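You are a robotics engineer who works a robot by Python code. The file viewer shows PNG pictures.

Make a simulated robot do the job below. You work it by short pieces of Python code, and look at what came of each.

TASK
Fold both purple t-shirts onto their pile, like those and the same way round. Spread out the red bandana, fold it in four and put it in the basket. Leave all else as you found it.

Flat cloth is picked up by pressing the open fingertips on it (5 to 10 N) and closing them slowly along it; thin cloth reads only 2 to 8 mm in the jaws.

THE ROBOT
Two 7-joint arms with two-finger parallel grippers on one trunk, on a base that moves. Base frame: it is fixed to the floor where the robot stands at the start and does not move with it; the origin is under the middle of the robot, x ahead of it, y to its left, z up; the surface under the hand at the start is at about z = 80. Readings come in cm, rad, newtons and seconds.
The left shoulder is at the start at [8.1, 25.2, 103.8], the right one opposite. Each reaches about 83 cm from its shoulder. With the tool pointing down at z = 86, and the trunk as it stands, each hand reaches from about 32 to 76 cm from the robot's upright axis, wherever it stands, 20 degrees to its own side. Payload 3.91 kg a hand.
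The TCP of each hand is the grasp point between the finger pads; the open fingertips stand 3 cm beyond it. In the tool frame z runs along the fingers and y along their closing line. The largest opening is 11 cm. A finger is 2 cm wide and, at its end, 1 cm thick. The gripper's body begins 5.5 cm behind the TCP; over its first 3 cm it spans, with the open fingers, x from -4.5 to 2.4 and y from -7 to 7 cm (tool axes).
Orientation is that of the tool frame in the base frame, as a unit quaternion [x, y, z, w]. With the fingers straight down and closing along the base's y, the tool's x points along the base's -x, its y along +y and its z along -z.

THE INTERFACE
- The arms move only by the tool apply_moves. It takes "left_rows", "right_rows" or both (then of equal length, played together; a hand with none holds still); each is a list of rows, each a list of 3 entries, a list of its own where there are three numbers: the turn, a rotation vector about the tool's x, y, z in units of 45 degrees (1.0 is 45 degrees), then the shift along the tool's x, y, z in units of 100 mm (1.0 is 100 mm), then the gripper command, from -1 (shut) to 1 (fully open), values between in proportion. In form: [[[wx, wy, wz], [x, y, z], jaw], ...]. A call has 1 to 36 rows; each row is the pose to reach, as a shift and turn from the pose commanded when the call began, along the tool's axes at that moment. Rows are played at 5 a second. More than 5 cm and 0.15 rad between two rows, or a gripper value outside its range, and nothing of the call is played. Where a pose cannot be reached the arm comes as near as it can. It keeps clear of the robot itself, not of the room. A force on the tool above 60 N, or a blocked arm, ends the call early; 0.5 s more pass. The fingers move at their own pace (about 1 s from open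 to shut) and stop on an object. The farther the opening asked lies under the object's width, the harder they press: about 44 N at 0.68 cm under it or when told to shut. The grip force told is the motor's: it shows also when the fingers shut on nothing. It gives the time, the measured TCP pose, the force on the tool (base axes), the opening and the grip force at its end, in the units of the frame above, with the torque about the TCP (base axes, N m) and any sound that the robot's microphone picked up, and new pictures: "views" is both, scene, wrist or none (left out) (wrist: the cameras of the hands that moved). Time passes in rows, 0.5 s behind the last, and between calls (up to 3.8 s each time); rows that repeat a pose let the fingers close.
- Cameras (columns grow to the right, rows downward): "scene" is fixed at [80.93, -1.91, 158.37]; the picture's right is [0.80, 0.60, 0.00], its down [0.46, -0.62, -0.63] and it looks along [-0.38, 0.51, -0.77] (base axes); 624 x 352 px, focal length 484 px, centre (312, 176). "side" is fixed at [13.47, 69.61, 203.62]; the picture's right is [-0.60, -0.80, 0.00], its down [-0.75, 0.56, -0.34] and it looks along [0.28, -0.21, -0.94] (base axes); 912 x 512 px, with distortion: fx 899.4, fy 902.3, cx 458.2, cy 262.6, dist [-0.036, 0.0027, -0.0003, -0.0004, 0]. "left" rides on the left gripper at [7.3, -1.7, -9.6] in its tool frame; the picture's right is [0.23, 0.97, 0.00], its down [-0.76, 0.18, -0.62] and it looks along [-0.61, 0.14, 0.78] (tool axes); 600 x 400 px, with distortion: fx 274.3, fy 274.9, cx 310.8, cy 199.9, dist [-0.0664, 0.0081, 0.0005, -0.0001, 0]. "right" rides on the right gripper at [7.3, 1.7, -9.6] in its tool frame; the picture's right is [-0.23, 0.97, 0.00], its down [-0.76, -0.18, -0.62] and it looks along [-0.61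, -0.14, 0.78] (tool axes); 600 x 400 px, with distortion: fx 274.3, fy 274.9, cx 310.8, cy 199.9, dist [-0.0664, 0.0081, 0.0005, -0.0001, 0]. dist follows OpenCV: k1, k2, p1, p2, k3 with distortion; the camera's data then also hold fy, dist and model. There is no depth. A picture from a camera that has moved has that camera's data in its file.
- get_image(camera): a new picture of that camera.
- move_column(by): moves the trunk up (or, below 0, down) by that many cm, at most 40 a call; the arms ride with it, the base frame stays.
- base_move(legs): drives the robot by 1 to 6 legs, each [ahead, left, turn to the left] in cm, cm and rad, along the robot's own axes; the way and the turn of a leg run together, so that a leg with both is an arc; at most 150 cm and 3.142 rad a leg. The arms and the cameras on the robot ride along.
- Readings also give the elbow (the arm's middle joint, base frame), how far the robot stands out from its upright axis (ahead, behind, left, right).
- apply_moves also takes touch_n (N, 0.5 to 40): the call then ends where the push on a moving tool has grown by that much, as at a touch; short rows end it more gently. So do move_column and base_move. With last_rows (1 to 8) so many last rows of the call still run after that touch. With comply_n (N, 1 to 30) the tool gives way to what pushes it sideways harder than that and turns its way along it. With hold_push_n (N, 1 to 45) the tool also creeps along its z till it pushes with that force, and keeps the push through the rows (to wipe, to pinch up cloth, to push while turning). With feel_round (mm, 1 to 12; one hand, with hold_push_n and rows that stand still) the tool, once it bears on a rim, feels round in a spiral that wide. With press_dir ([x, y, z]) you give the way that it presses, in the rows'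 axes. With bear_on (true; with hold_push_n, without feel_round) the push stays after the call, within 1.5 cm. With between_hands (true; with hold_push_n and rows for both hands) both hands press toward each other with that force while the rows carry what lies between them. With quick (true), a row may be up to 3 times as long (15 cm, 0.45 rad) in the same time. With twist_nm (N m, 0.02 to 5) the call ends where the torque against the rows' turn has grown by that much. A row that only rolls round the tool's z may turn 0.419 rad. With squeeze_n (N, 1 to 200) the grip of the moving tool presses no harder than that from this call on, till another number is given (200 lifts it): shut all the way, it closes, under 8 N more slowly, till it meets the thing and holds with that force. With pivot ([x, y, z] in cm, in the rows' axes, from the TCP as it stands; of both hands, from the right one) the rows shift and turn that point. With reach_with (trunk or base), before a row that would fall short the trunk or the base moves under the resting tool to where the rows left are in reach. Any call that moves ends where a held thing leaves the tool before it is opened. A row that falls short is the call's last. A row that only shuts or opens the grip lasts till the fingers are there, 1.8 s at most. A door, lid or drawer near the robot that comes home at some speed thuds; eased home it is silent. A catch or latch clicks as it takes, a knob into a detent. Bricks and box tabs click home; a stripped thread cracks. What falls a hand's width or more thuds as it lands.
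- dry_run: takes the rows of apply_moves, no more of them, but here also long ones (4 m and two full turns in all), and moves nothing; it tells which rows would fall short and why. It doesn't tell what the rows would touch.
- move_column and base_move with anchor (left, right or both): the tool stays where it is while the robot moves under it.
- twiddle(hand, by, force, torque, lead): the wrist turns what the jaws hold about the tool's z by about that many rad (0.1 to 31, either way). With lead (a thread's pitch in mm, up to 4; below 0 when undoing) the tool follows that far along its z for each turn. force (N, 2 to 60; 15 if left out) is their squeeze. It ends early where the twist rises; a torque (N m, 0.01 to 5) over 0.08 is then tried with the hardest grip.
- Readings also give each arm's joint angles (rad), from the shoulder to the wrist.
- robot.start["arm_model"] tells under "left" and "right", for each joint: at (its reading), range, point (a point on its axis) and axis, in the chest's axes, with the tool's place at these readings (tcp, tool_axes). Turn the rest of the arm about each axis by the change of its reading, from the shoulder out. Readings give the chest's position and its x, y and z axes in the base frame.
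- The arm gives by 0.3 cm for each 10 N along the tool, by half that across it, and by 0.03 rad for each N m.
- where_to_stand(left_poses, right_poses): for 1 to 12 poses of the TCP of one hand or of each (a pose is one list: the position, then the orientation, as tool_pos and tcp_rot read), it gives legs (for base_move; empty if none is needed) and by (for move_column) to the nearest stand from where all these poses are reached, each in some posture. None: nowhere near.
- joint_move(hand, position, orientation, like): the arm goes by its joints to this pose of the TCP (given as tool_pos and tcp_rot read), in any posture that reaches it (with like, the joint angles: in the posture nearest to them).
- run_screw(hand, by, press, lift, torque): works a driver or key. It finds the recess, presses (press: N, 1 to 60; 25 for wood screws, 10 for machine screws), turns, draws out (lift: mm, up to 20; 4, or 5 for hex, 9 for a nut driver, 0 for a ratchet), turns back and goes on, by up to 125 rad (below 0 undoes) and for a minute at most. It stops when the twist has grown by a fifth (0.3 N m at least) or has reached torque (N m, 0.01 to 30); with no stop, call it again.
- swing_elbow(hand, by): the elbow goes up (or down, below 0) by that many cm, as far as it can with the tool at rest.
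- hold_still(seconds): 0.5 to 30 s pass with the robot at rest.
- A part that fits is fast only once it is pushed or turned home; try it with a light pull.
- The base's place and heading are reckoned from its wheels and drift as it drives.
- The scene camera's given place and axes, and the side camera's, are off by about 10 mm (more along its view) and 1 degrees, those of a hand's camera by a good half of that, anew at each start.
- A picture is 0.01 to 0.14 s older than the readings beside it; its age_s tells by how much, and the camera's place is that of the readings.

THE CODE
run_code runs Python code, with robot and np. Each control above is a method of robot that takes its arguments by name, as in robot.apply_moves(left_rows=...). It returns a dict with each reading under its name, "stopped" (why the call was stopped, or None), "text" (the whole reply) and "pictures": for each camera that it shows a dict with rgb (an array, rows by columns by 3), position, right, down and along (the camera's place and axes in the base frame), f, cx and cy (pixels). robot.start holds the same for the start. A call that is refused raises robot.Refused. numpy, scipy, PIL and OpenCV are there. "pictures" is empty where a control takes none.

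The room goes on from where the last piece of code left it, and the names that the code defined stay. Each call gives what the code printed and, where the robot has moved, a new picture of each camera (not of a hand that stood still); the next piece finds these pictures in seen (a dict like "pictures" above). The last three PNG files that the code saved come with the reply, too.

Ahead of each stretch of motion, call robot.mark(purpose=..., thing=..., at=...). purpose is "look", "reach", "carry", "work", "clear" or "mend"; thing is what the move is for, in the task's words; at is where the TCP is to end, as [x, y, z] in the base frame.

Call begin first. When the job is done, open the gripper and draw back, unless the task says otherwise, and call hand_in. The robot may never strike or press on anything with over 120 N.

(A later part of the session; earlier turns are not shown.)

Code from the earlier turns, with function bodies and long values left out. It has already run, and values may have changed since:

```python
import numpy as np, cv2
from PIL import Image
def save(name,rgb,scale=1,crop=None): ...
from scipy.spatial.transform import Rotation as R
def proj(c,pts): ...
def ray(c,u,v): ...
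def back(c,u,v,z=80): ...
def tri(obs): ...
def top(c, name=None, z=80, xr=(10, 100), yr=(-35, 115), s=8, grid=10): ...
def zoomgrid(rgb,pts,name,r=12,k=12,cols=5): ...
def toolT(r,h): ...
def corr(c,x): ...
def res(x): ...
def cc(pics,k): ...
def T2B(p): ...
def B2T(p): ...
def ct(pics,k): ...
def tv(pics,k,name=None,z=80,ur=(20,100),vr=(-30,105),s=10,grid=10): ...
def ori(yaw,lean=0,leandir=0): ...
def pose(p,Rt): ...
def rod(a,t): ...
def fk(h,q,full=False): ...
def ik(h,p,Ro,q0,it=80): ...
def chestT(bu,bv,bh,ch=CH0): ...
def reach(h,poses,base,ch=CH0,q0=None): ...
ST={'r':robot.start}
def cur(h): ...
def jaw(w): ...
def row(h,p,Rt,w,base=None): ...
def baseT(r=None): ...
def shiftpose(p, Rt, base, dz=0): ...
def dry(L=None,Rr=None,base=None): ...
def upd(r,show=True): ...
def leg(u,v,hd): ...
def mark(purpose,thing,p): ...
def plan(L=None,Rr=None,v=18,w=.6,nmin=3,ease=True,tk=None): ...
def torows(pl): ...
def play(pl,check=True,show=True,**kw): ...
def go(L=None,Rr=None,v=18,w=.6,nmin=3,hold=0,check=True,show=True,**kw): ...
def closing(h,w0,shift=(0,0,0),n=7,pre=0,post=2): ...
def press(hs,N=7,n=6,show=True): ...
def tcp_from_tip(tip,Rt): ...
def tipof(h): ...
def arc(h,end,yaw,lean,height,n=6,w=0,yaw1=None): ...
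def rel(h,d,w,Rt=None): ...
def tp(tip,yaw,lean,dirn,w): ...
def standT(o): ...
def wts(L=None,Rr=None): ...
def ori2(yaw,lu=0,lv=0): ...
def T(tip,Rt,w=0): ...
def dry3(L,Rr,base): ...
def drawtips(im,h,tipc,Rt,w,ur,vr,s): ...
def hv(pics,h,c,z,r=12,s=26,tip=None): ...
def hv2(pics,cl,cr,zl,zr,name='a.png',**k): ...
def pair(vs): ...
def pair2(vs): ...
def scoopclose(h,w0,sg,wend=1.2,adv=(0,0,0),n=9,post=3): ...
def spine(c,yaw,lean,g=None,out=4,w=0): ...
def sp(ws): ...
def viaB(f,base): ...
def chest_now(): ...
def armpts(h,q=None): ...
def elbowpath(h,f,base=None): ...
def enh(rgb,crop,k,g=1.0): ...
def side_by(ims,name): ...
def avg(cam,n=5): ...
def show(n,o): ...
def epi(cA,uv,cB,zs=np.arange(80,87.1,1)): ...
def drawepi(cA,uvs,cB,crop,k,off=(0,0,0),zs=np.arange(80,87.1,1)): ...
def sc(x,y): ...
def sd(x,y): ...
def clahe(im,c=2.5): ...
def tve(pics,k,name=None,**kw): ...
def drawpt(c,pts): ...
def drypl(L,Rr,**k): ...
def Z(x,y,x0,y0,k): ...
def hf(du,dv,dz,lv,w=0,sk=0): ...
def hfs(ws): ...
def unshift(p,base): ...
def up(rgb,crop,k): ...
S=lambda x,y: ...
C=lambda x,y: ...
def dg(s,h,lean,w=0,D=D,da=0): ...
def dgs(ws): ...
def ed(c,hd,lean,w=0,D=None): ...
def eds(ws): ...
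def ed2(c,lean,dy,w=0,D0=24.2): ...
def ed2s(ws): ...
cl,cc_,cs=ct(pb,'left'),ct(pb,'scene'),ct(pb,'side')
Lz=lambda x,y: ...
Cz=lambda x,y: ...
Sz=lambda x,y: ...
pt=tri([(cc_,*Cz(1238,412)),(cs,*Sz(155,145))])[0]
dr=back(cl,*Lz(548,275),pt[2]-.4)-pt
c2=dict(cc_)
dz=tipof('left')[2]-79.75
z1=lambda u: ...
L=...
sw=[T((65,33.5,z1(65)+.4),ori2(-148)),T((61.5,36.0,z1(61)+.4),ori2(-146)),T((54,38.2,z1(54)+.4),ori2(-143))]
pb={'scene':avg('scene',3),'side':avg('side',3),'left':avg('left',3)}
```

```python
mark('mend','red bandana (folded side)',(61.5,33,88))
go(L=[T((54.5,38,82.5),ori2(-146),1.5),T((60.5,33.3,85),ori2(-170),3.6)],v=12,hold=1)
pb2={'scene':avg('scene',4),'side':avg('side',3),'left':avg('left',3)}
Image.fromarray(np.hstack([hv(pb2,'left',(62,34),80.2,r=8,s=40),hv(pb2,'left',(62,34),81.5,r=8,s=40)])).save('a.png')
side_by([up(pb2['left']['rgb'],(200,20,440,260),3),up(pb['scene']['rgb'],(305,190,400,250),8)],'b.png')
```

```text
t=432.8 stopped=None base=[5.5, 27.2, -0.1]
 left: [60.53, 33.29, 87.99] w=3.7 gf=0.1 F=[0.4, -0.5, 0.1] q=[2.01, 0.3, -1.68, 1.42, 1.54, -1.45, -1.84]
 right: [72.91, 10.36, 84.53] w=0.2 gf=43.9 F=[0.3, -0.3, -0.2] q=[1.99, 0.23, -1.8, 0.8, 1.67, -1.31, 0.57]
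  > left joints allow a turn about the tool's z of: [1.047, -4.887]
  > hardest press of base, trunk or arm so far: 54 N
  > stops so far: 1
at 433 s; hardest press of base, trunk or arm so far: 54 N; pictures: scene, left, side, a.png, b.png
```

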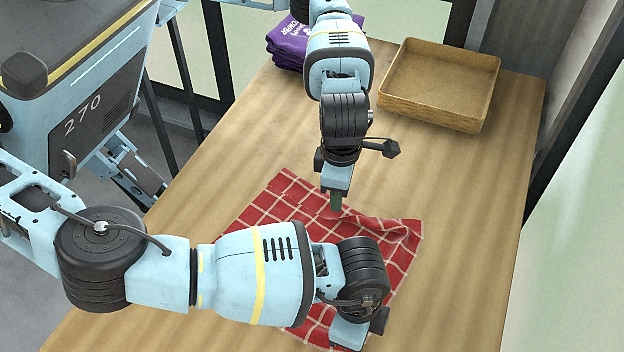

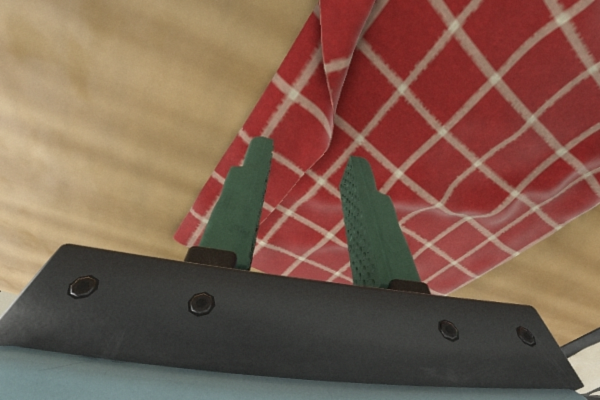

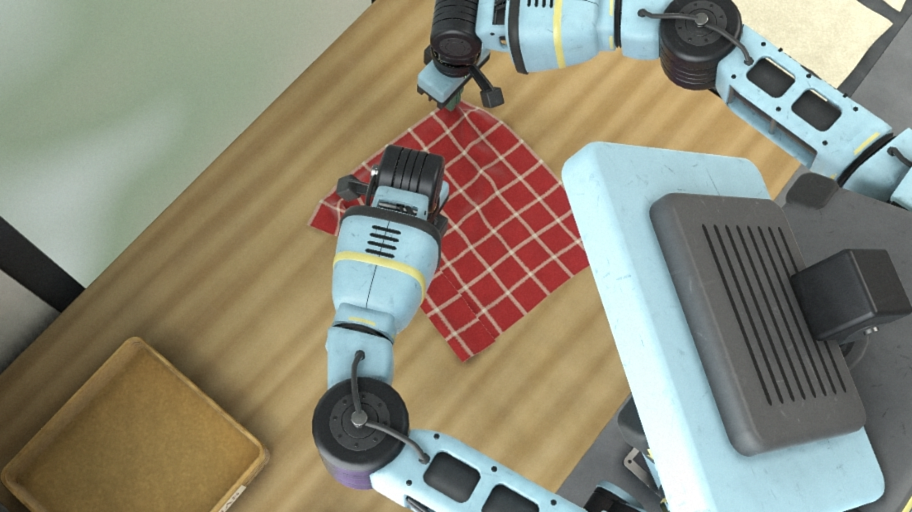

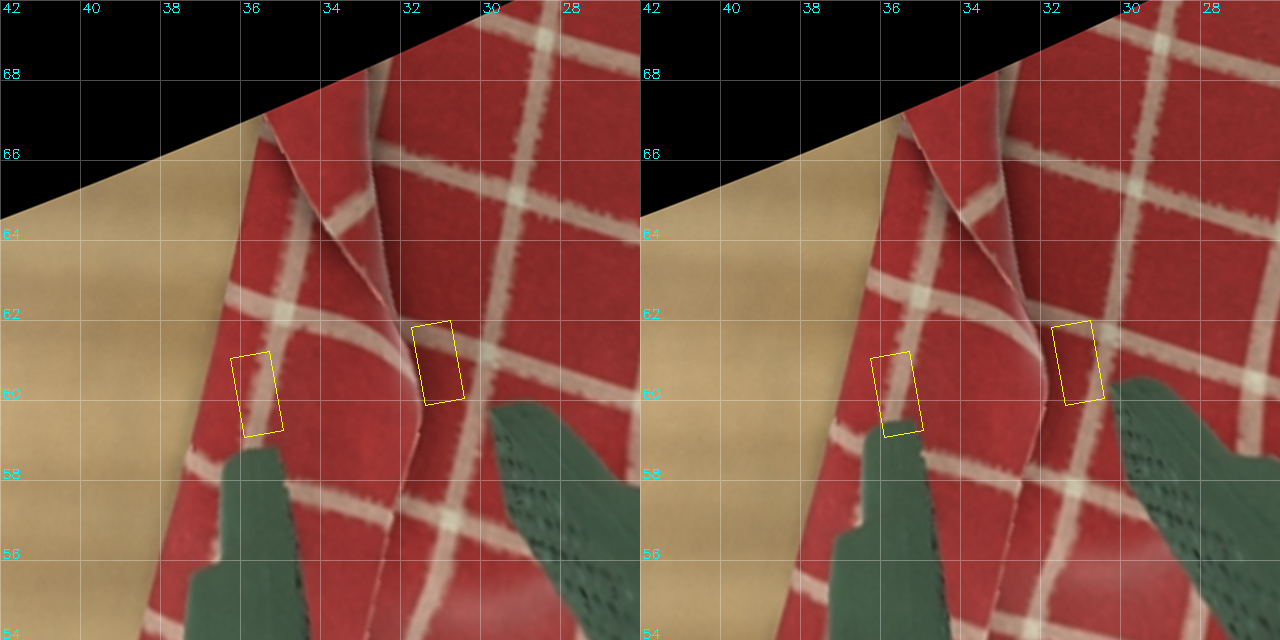

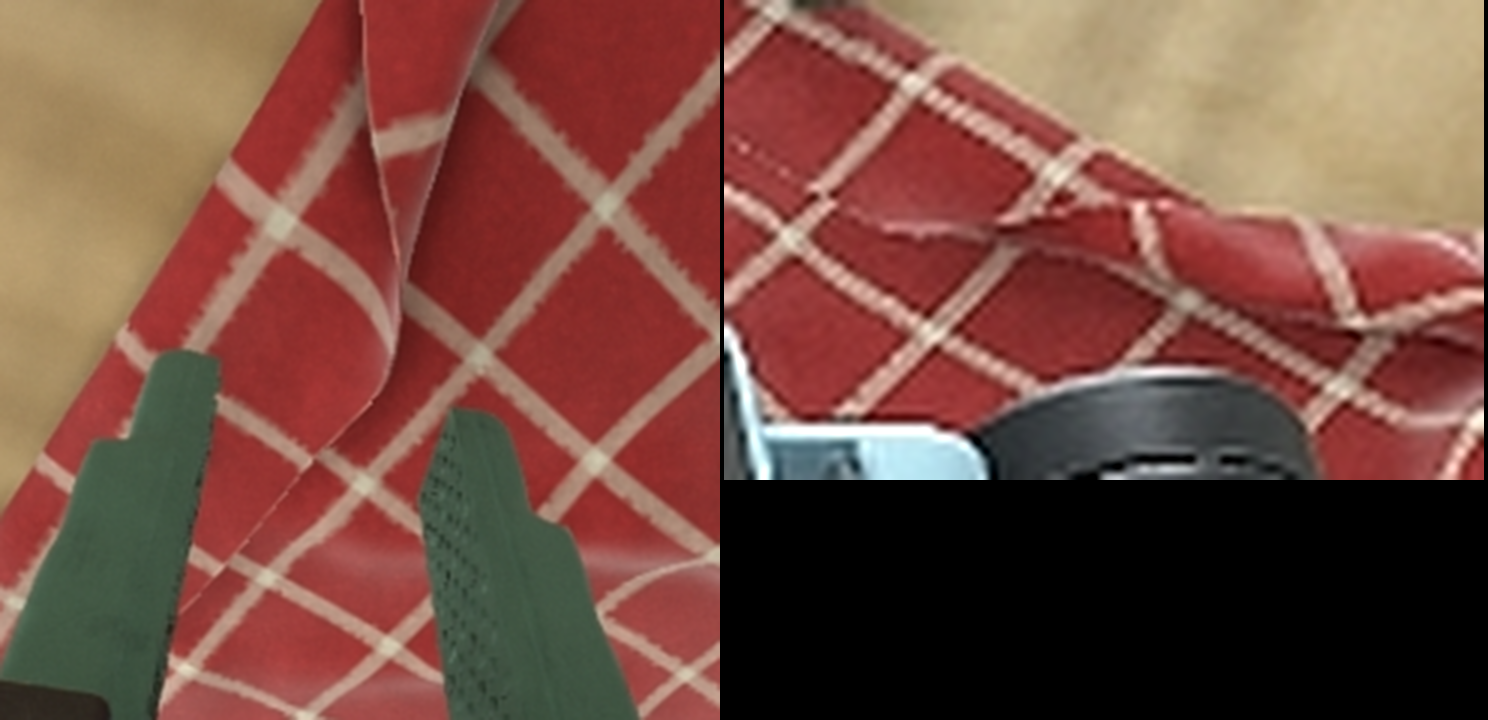

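```python
mark('mend','red bandana (folded side)',(62.4,32.9,83))
go(L=[T((62.3,32.9,82.8),ori2(-168),3.4),T((62.4,32.9,79.95),ori2(-168),3.4)],v=8,show=False)
r=play({'left':closing('left',3.4,(0,0,0),n=7,post=3)},check=False)
Image.fromarray(up(robot.get_image(camera='left')['pictures']['left']['rgb'],(200,20,440,260),3)).save('a.png')
```

```text
t=438.4 stopped=None base=[5.5, 27.2, -0.1]
 left: [62.37, 32.84, 82.97] w=0.17 gf=43.7 F=[0.2, -0.7, 0.3] q=[1.92, 0.24, -1.69, 1.27, 1.49, -1.38, -1.89]
 right: [72.91, 10.36, 84.52] w=0.2 gf=44.0 F=[0.3, -0.4, -0.4] q=[1.99, 0.23, -1.8, 0.8, 1.67, -1.31, 0.57]
  > left joints allow a turn about the tool's z of: [1.047, -4.887]
  > hardest press of base, trunk or arm so far: 54 N
  > stops so far: 1
at 438 s; hardest press of base, trunk or arm so far: 54 N; pictures: scene, left, side, a.png
```

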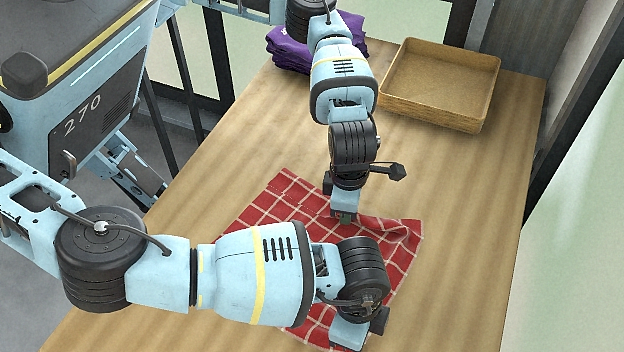

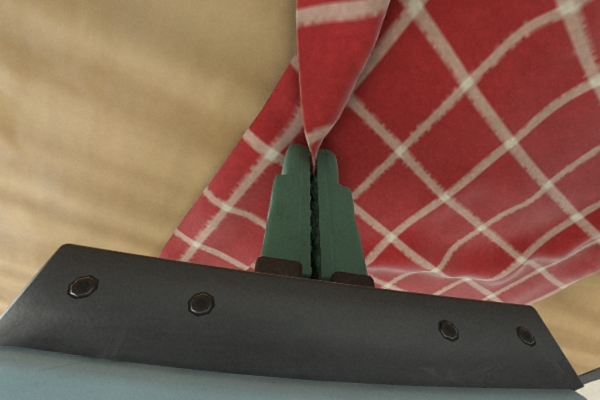

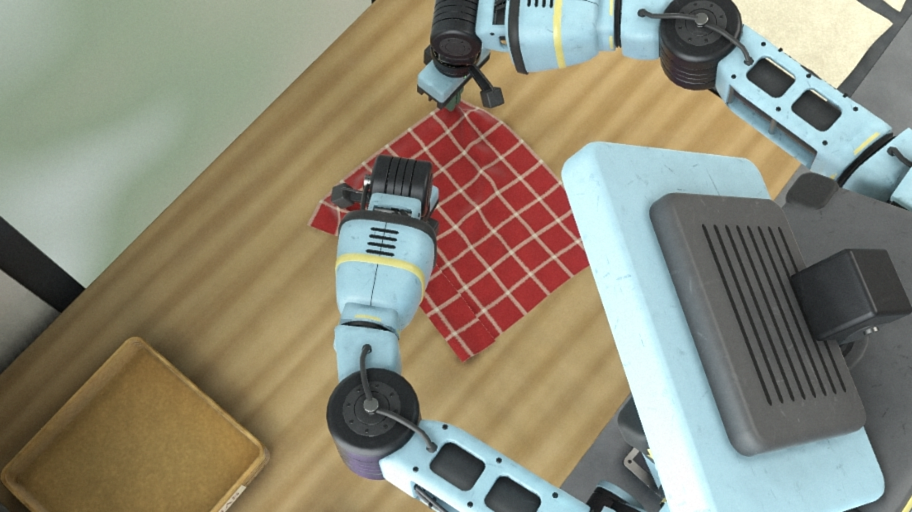

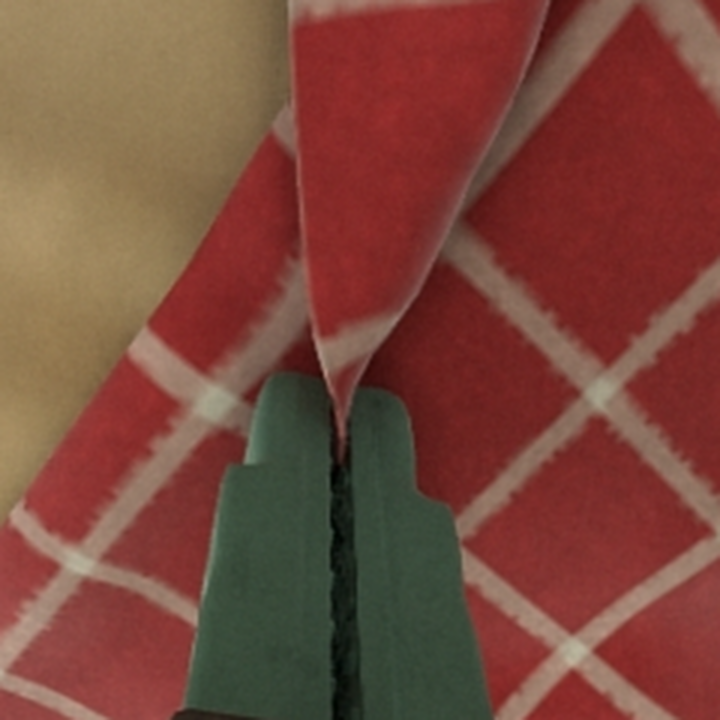

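```python
mark('mend','red bandana (folded side)',(63.2,41.5,89))
go(L=[T((62.6,34,83.5),ori2(-175,0,8)),T((63,36.5,87.5),ori2(-185,0,20)),T((63.3,39.0,86.3),ori2(-190,0,30))],v=10,hold=2)
pb2={'scene':avg('scene',3),'side':avg('side',2)}
side_by([np.array(tv(pb2,k,z=80.1,ur=(28,86),vr=(-2,50),s=13,grid=5)) for k in('scene','side')],'a.png')
```

```text
t=440.8 stopped=None base=[5.5, 27.2, -0.1]
 left: [63.33, 40.58, 88.86] w=0.17 gf=43.6 F=[0.1, -1.5, 0.3] q=[1.81, 0.64, -1.42, 1.45, 1.76, -1.19, -2.59]
 right: [72.92, 10.36, 84.52] w=0.2 gf=43.8 F=[0.2, -0.4, -0.4] q=[1.99, 0.23, -1.8, 0.8, 1.67, -1.31, 0.57]
  > left joints allow a turn about the tool's z of: [0.349, -6.109]
  > hardest press of base, trunk or arm so far: 54 N
  > stops so far: 1
at 441 s; hardest press of base, trunk or arm so far: 54 N; pictures: scene, left, side, a.png
```

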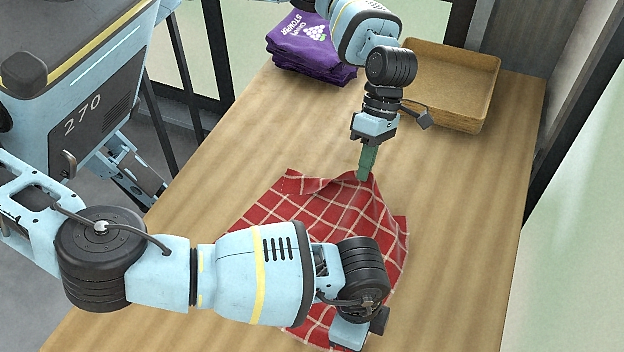

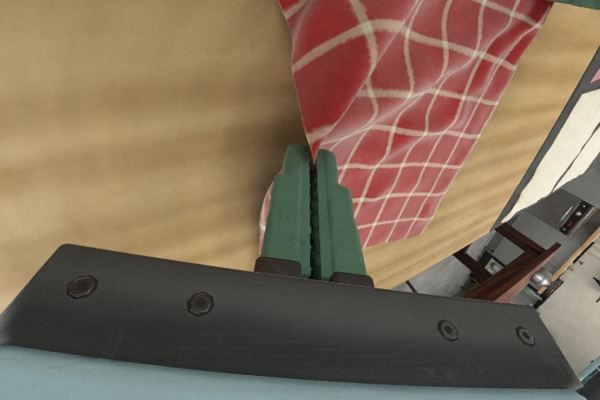

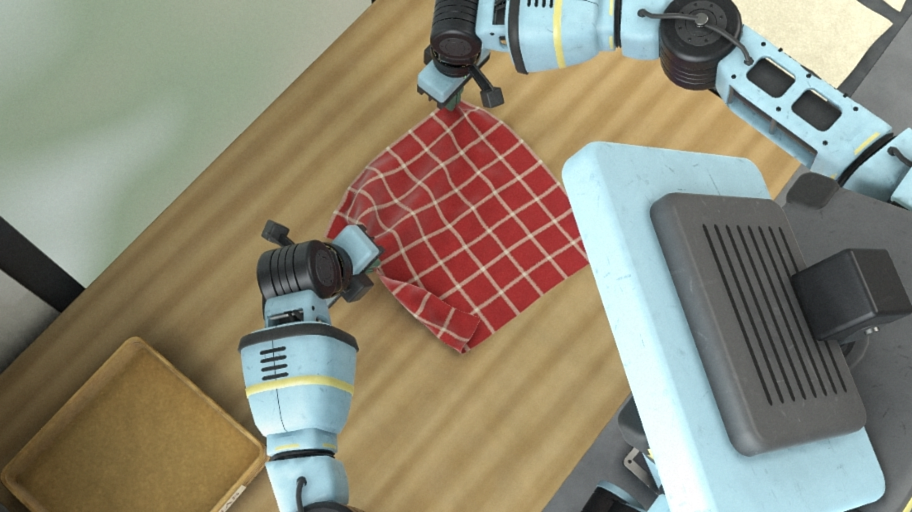

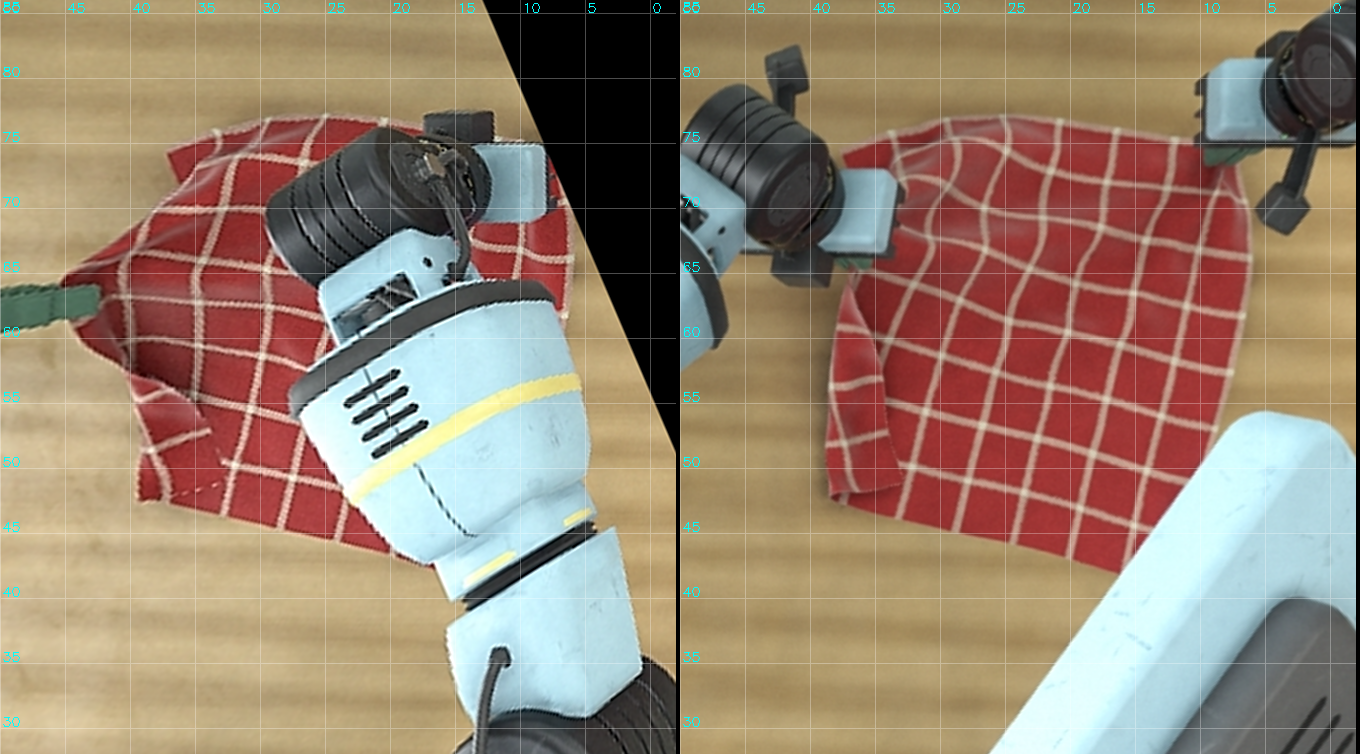

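```python
L=[T((62,39.2,84.5),ori2(-197,0,42)),T((61.5,39.2,82.3),ori2(-203,0,50))]
print(drypl(L,None))
go(L=L,v=8,hold=3)
pb2={'scene':avg('scene',3),'side':avg('side',2)}
side_by([np.array(tv(pb2,k,z=80.1,ur=(28,86),vr=(-2,50),s=13,grid=5)) for k in('scene','side')],'a.png')
```

```text
left hand would fall short: row 4, 5 (row 4: joint 7 at its end (1 is at the shoulder); short by 0.4 cm and 0.035 rad; another posture of the arm reaches the last pose; with reach_with the robot looks for a place from which the rows are in reach)
DRY: left hand would fall short: row 4, 5, 6, 7, 8 (row 4: joint 7 at its end (1 is at the shoulder); short by 0.4 cm and 0.017 rad; another posture of the arm reaches the last pose; with reach_with the robot looks for a place from which the rows are in reach)
Traceback (most recent call last):
  File "code187", line 3, in <module>
    go(L=L,v=8,hold=3)
    ~~^^^^^^^^^^^^^^^^
  File "code15", line 46, in go
    return play(pl,check,show,**kw)
  File "code15", line 35, in play
    print('DRY:',d['text']); raise RuntimeError('not in reach')
                             ^^^^^^^^^^^^^^^^^^^^^^^^^^^^^^^^^^
RuntimeError: not in reach
at 441 s; hardest press of base, trunk or arm so far: 54 N; pictures: scene, side
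```

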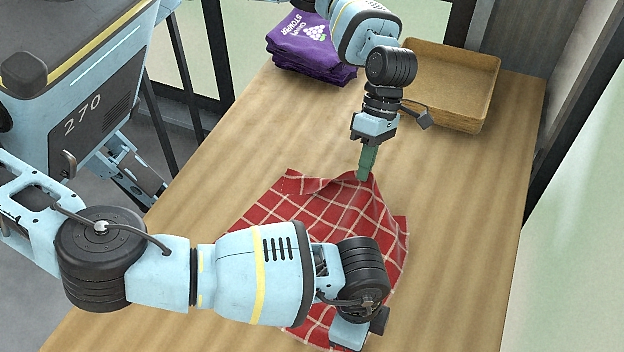

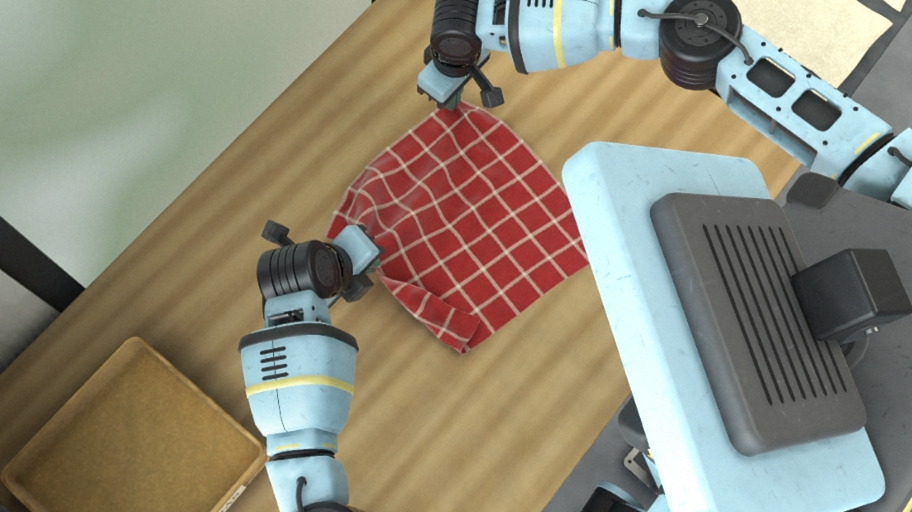

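```python
L=[T((62.8,39.3,84.5),ori2(-190,0,42)),T((62.5,39.4,82.3),ori2(-191,0,50))]
print(drypl(L,None))
go(L=L,v=8,hold=3)
pb2={'scene':avg('scene',3),'side':avg('side',2)}
side_by([np.array(tv(pb2,k,z=80.1,ur=(28,86),vr=(-2,50),s=13,grid=5)) for k in('scene','side')],'a.png')
```

```text
every row is in reach
t=442.4 stopped=None base=[5.5, 27.2, -0.1]
 left: [62.51, 41.68, 84.26] w=0.17 gf=44.0 F=[0.2, -1.2, 0.1] q=[1.55, 0.7, -1.26, 1.37, 2.02, -1.04, -2.99]
 right: [72.91, 10.35, 84.52] w=0.2 gf=43.8 F=[0.1, -0.5, -0.2] q=[1.99, 0.23, -1.8, 0.8, 1.67, -1.31, 0.56]
  > left joints allow a turn about the tool's z of: [0.0, -6.283]
  > hardest press of base, trunk or arm so far: 54 N
  > stops so far: 1
at 442 s; hardest press of base, trunk or arm so far: 54 N; pictures: scene, left, side, a.png
```

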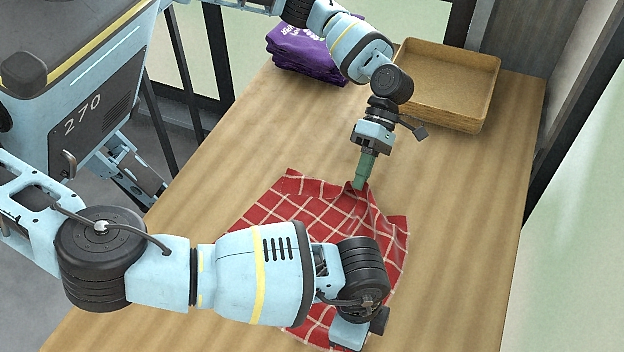

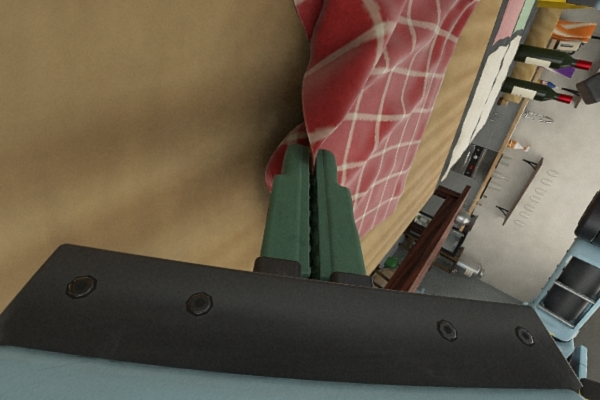

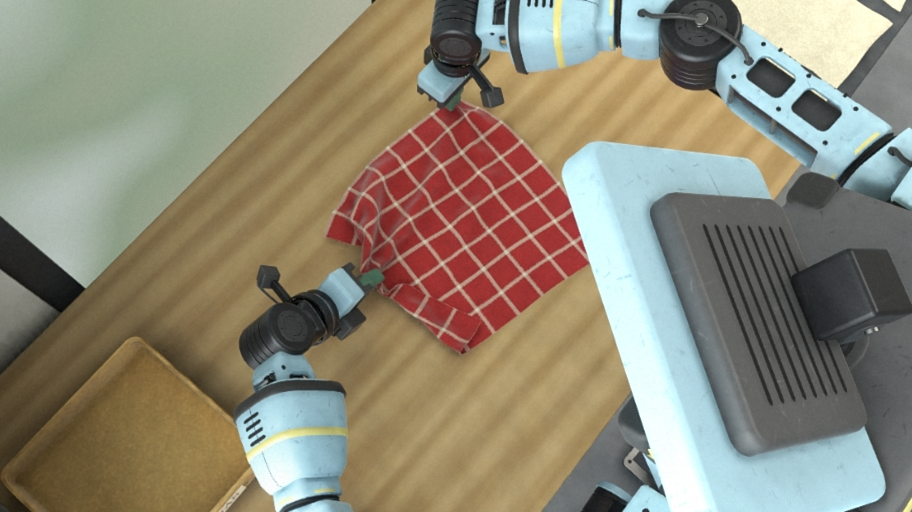

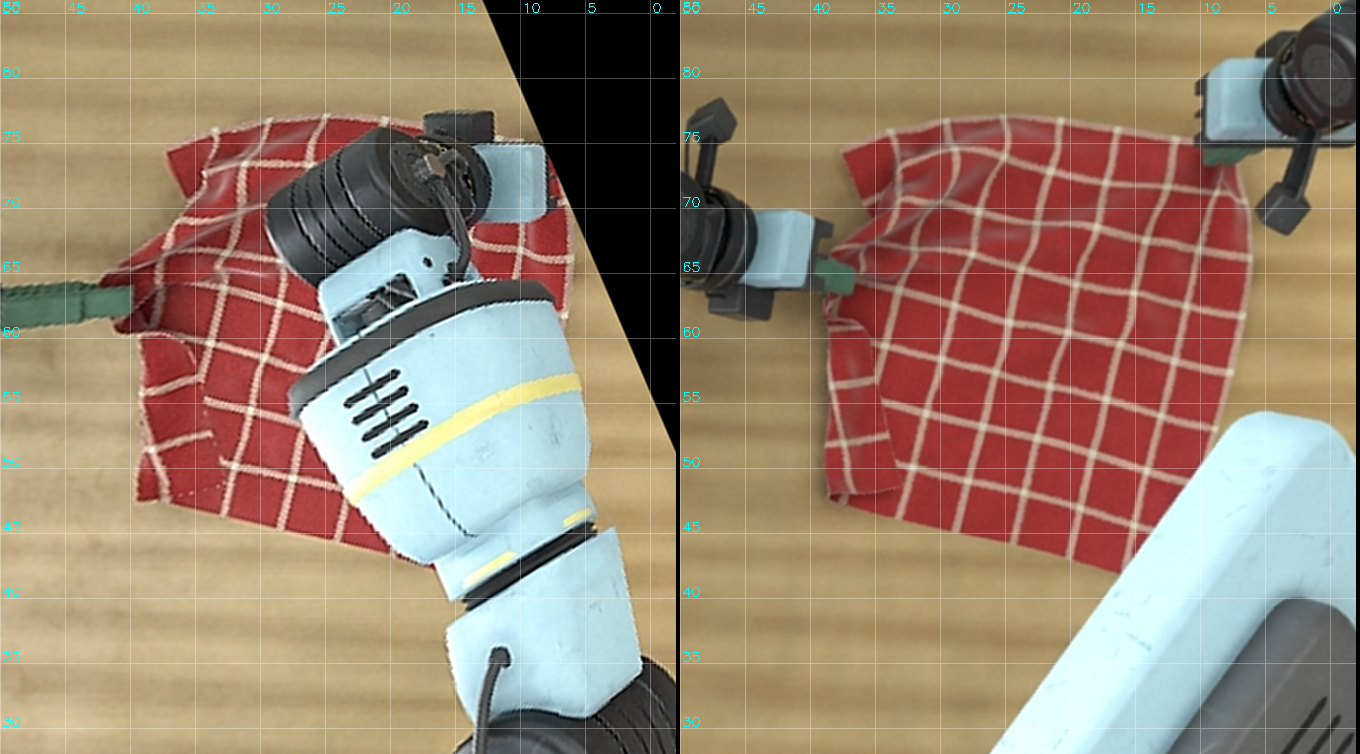

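```python
t0=tipof('left');Rt=cur('left')[1]
L=[T(t0,Rt,2.4),T(t0+[0.3,1.8,2.2],ori2(-188,0,42),3.2),T((68,39,86),ori2(-172,-2,18),4.2),T((73.2,35.5,83.6),ori2(-158,-5,0),4.8)]
print(drypl(L,None))
mark('mend','red bandana (far left corner)',(73,35.5,86.6))
r=play(plan(L,None,tk=[0,.5,1.0,1.9,2.8]))
pb2={'scene':avg('scene',3),'side':avg('side',2),'left':avg('left',3)}
side_by([np.array(tv(pb2,'scene',z=80.1,ur=(38,86),vr=(-2,50),s=13,grid=5)),np.array(hv(pb2,'left',(73,35),79.8,r=8,s=40))],'a.png')
```

```text
every row is in reach
t=446.1 stopped=None base=[5.5, 27.2, -0.1]
 left: [72.87, 35.47, 86.6] w=4.62 gf=0.0 F=[0.1, -0.2, 0.3] q=[1.97, 0.07, -1.66, 0.72, 1.53, -1.37, -2.09]
 right: [72.91, 10.38, 84.53] w=0.2 gf=43.5 F=[0.2, -0.1, -0.3] q=[1.99, 0.23, -1.8, 0.8, 1.67, -1.31, 0.57]
  > left joints allow a turn about the tool's z of: [0.873, -5.061]
  > hardest press of base, trunk or arm so far: 54 N
  > stops so far: 1
at 446 s; hardest press of base, trunk or arm so far: 54 N; pictures: scene, left, side, a.png
```

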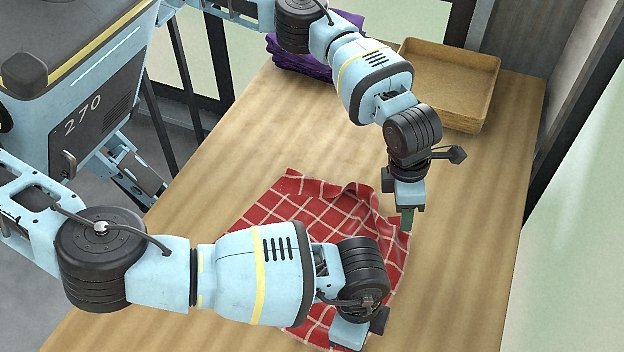

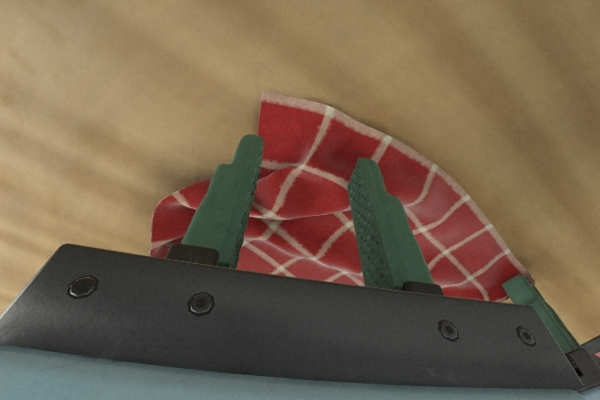

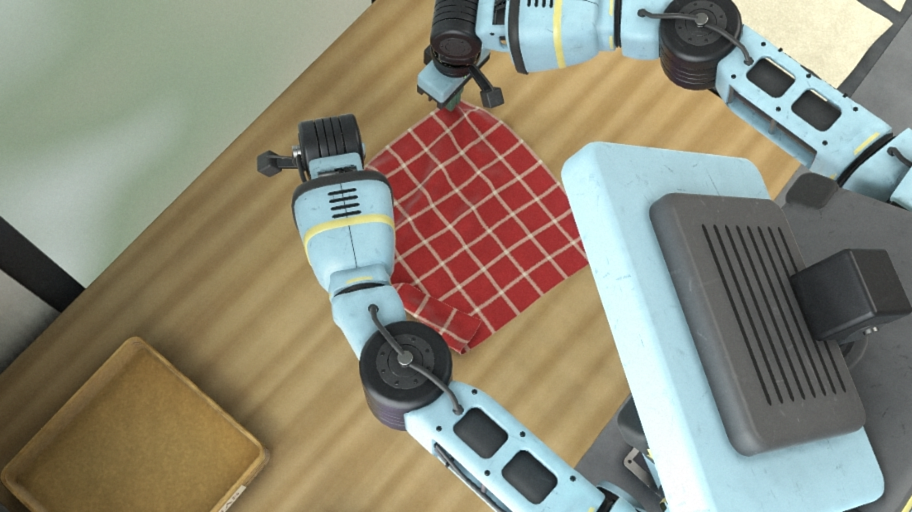

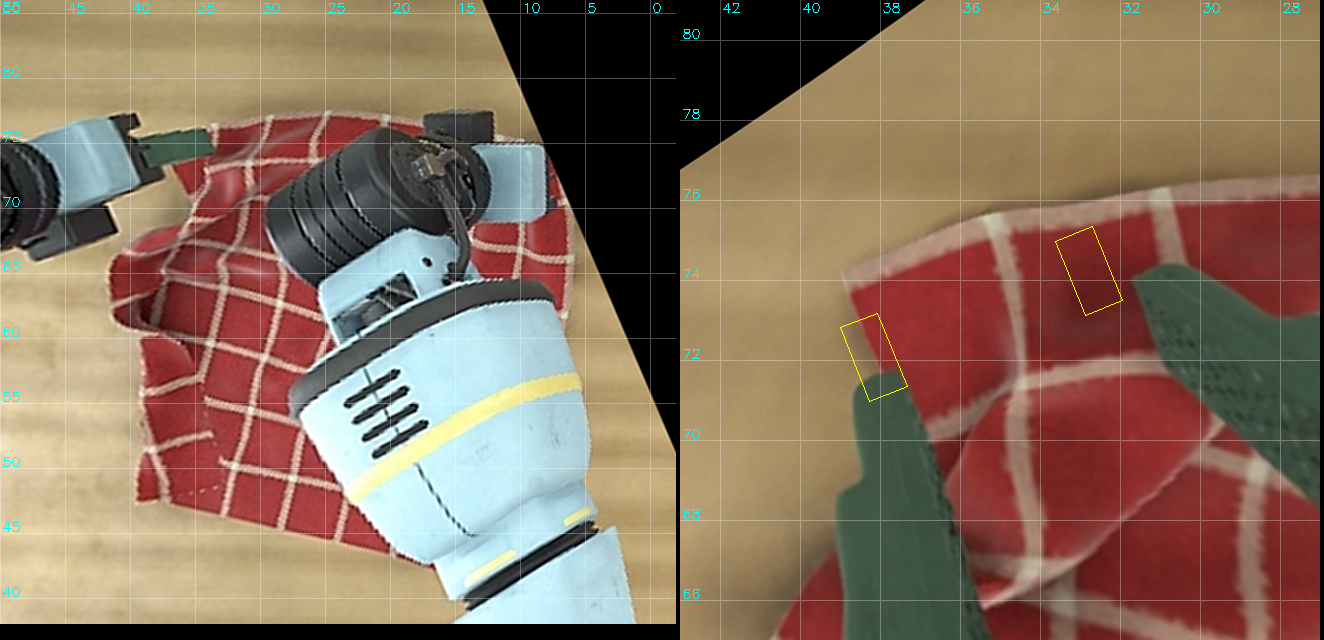

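```python
mark('mend','red bandana (far left corner)',(74.1,35.4,82.5))
go(L=[T((74.25,35.45,80.1),ori2(-163,-2,0),4.8)],v=8,show=False)
press(['left'],7,6,show=False);print(tipof('left'),ST['r']['left_force'])
r=play({'left':closing('left',4.8,(0.5,-1.7,0),n=10,post=3)},check=False,hold_push_n=7)
print(tipof('left'),np.linalg.norm(tipof('left')-tipof('right')))
Image.fromarray(up(robot.get_image(camera='left')['pictures']['left']['rgb'],(200,60,440,280),3)).save('a.png')
```

```text
DRY: left hand would fall short: row 4 (row 4: the arm is stretched; short by 0.5 cm and 0.017 rad; the last pose is in reach with the trunk moved by -5.0 cm; with reach_with the robot looks for a place from which the rows are in reach)
Traceback (most recent call last):
  File "code190", line 2, in <module>
    go(L=[T((74.25,35.45,80.1),ori2(-163,-2,0),4.8)],v=8,show=False)
    ~~^^^^^^^^^^^^^^^^^^^^^^^^^^^^^^^^^^^^^^^^^^^^^^^^^^^^^^^^^^^^^^
  File "code15", line 46, in go
    return play(pl,check,show,**kw)
  File "code15", line 35, in play
    print('DRY:',d['text']); raise RuntimeError('not in reach')
                             ^^^^^^^^^^^^^^^^^^^^^^^^^^^^^^^^^^
RuntimeError: not in reach
at 446 s; hardest press of base, trunk or arm so far: 54 N; pictures: scene, side
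```

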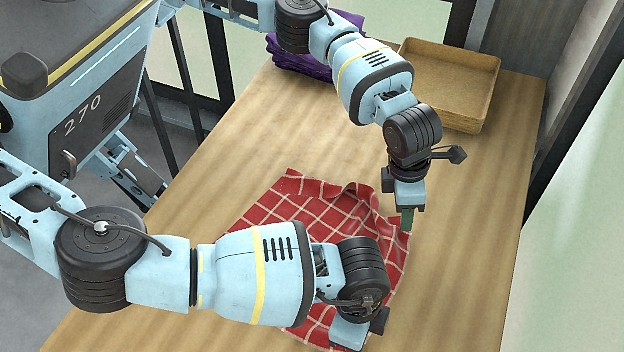

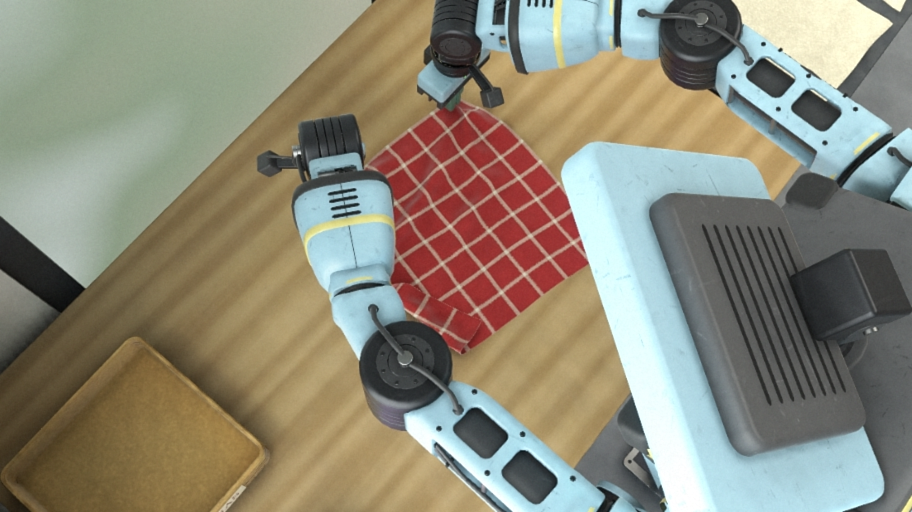

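```python
f=[tp((74.4,35.5,80.2),-163,9,197,4.8)]
print(dry3(f+[tp((74.9,33.8,79.4),-163,9,197,0)],None,None)[:100])
go(L=f,v=8,show=False)
press(['left'],7,6,show=False);print(tipof('left'),ST['r']['left_force'])
r=play({'left':closing('left',4.8,(0.5,-1.7,0),n=10,post=3)},check=False,hold_push_n=7)
print(tipof('left'),np.linalg.norm(tipof('left')-tipof('right')))
Image.fromarray(up(robot.get_image(camera='left')['pictures']['left']['rgb'],(200,60,440,280),3)).save('a.png')
```

```text
every row is in reach
[74.56116767 35.58194507 79.52594465] [0.1, 0.3, 6.3]
t=451.7 stopped=None base=[5.5, 27.2, -0.1]
 left: [74.67, 33.71, 82.51] w=0.23 gf=4.9 F=[-0.6, -0.3, 5.4] q=[1.88, -0.13, -1.67, 0.37, 1.46, -1.28, -2.31]
 right: [72.84, 10.34, 84.52] w=0.2 gf=43.9 F=[0.2, -0.1, -0.5] q=[1.99, 0.23, -1.8, 0.8, 1.67, -1.31, 0.57]
  > left joints allow a turn about the tool's z of: [0.698, -5.236]
  > hardest press of base, trunk or arm so far: 54 N
  > stops so far: 1
[75.114432   33.8417295  79.54592563] 23.695726220523834
at 452 s; hardest press of base, trunk or arm so far: 54 N; pictures: scene, left, side, a.png
```

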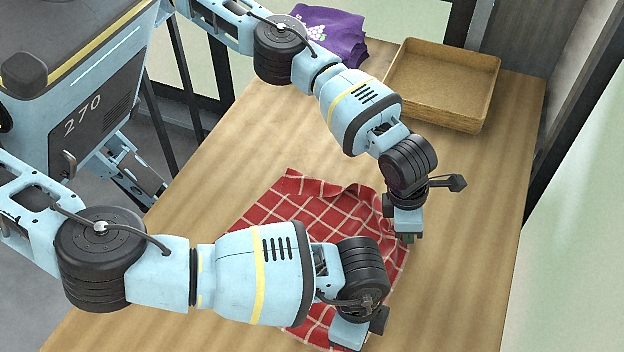

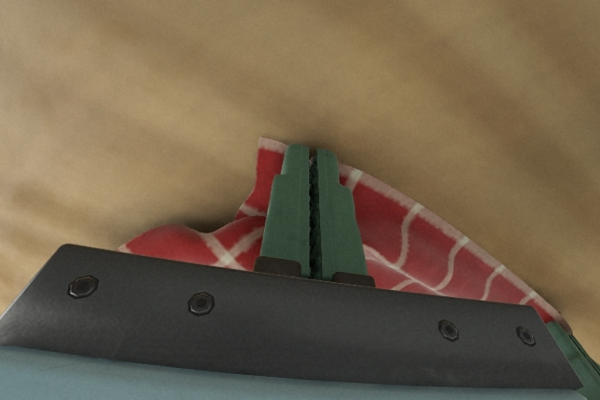

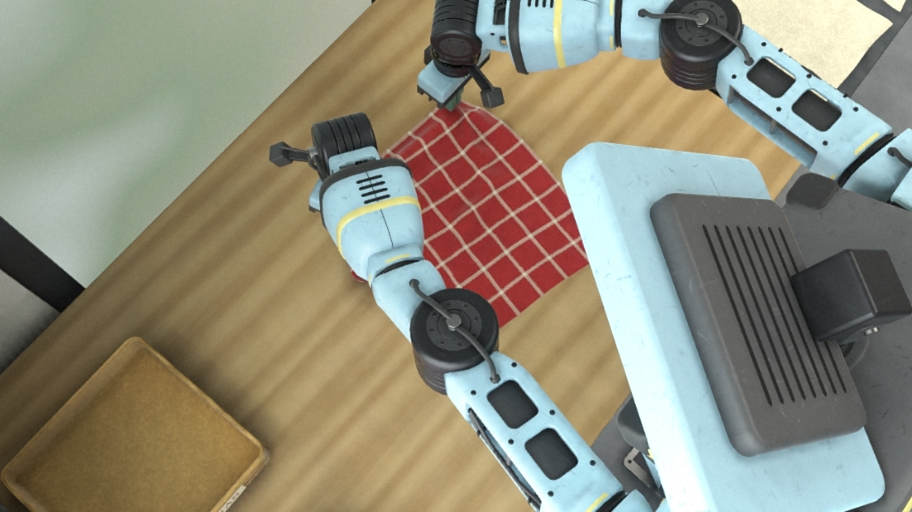

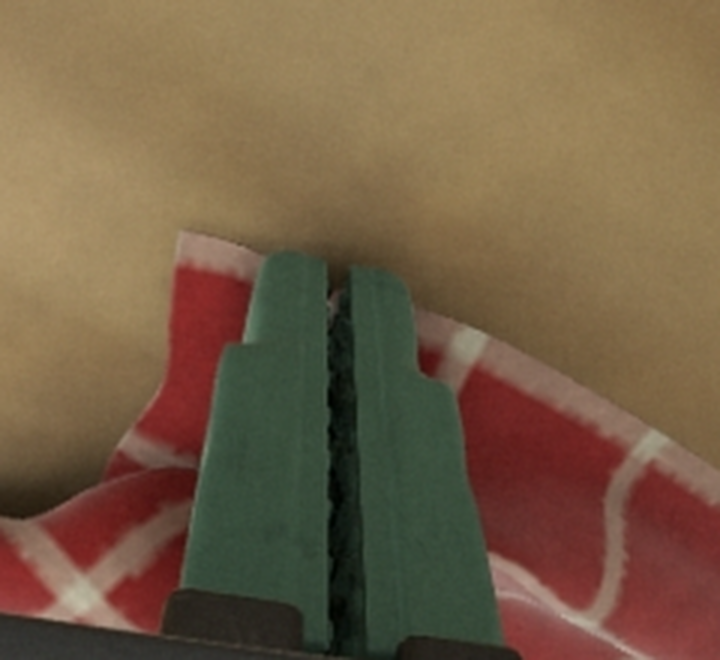

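```python
def ed2(c,lean,dy,w=0,D0=23.6,dr=0):
    c=np.array(c,float);D=D0-1.7*dy/55-1.7*dr/55
    return tp(c+[0,D/2,-.25],-175-dy,lean,0,w),tp(c+[0,-D/2,.2],dr,lean,0,w)
L,Rr=ed2s([((72.5,22.2,84),-5,-3),((68,22.5,93),0,5),((57,23.5,106),6,15),((47,24.5,113.5),11,25),((42,25,115),14,25)])
print(drypl(L,Rr))
mark('mend','red bandana (spread)',(42.7,36.4,117.7))
go(L=L,Rr=Rr,v=17,hold=4)
pb={'scene':avg('scene',2),'right':avg('right',2)}
side_by([up(pb['scene']['rgb'],(100,0,320,260),3),up(pb['right']['rgb'],(260,0,600,200),2)],'a.png')
```

```text
every row is in reach
t=455.8 stopped=None base=[5.5, 27.2, -0.1]
 left: [42.67, 36.46, 117.32] w=0.23 gf=4.5 F=[-0.1, -0.6, 0.3] q=[2.55, 0.48, -1.47, 1.78, 2.33, -1.83, -2.06]
 right: [42.74, 13.39, 118.08] w=0.2 gf=44.3 F=[-0.1, 0.0, -0.5] q=[2.6, 0.6, -1.52, 1.82, 2.35, -1.86, 1.35]
  > left joints allow a turn about the tool's z of: [1.047, -5.236]
  > right joints allow a turn about the tool's z of: [1.92, -4.363]
  > hardest press of base, trunk or arm so far: 54 N
  > stops so far: 1
at 457 s; hardest press of base, trunk or arm so far: 54 N; pictures: scene, right, left, side, a.png
```

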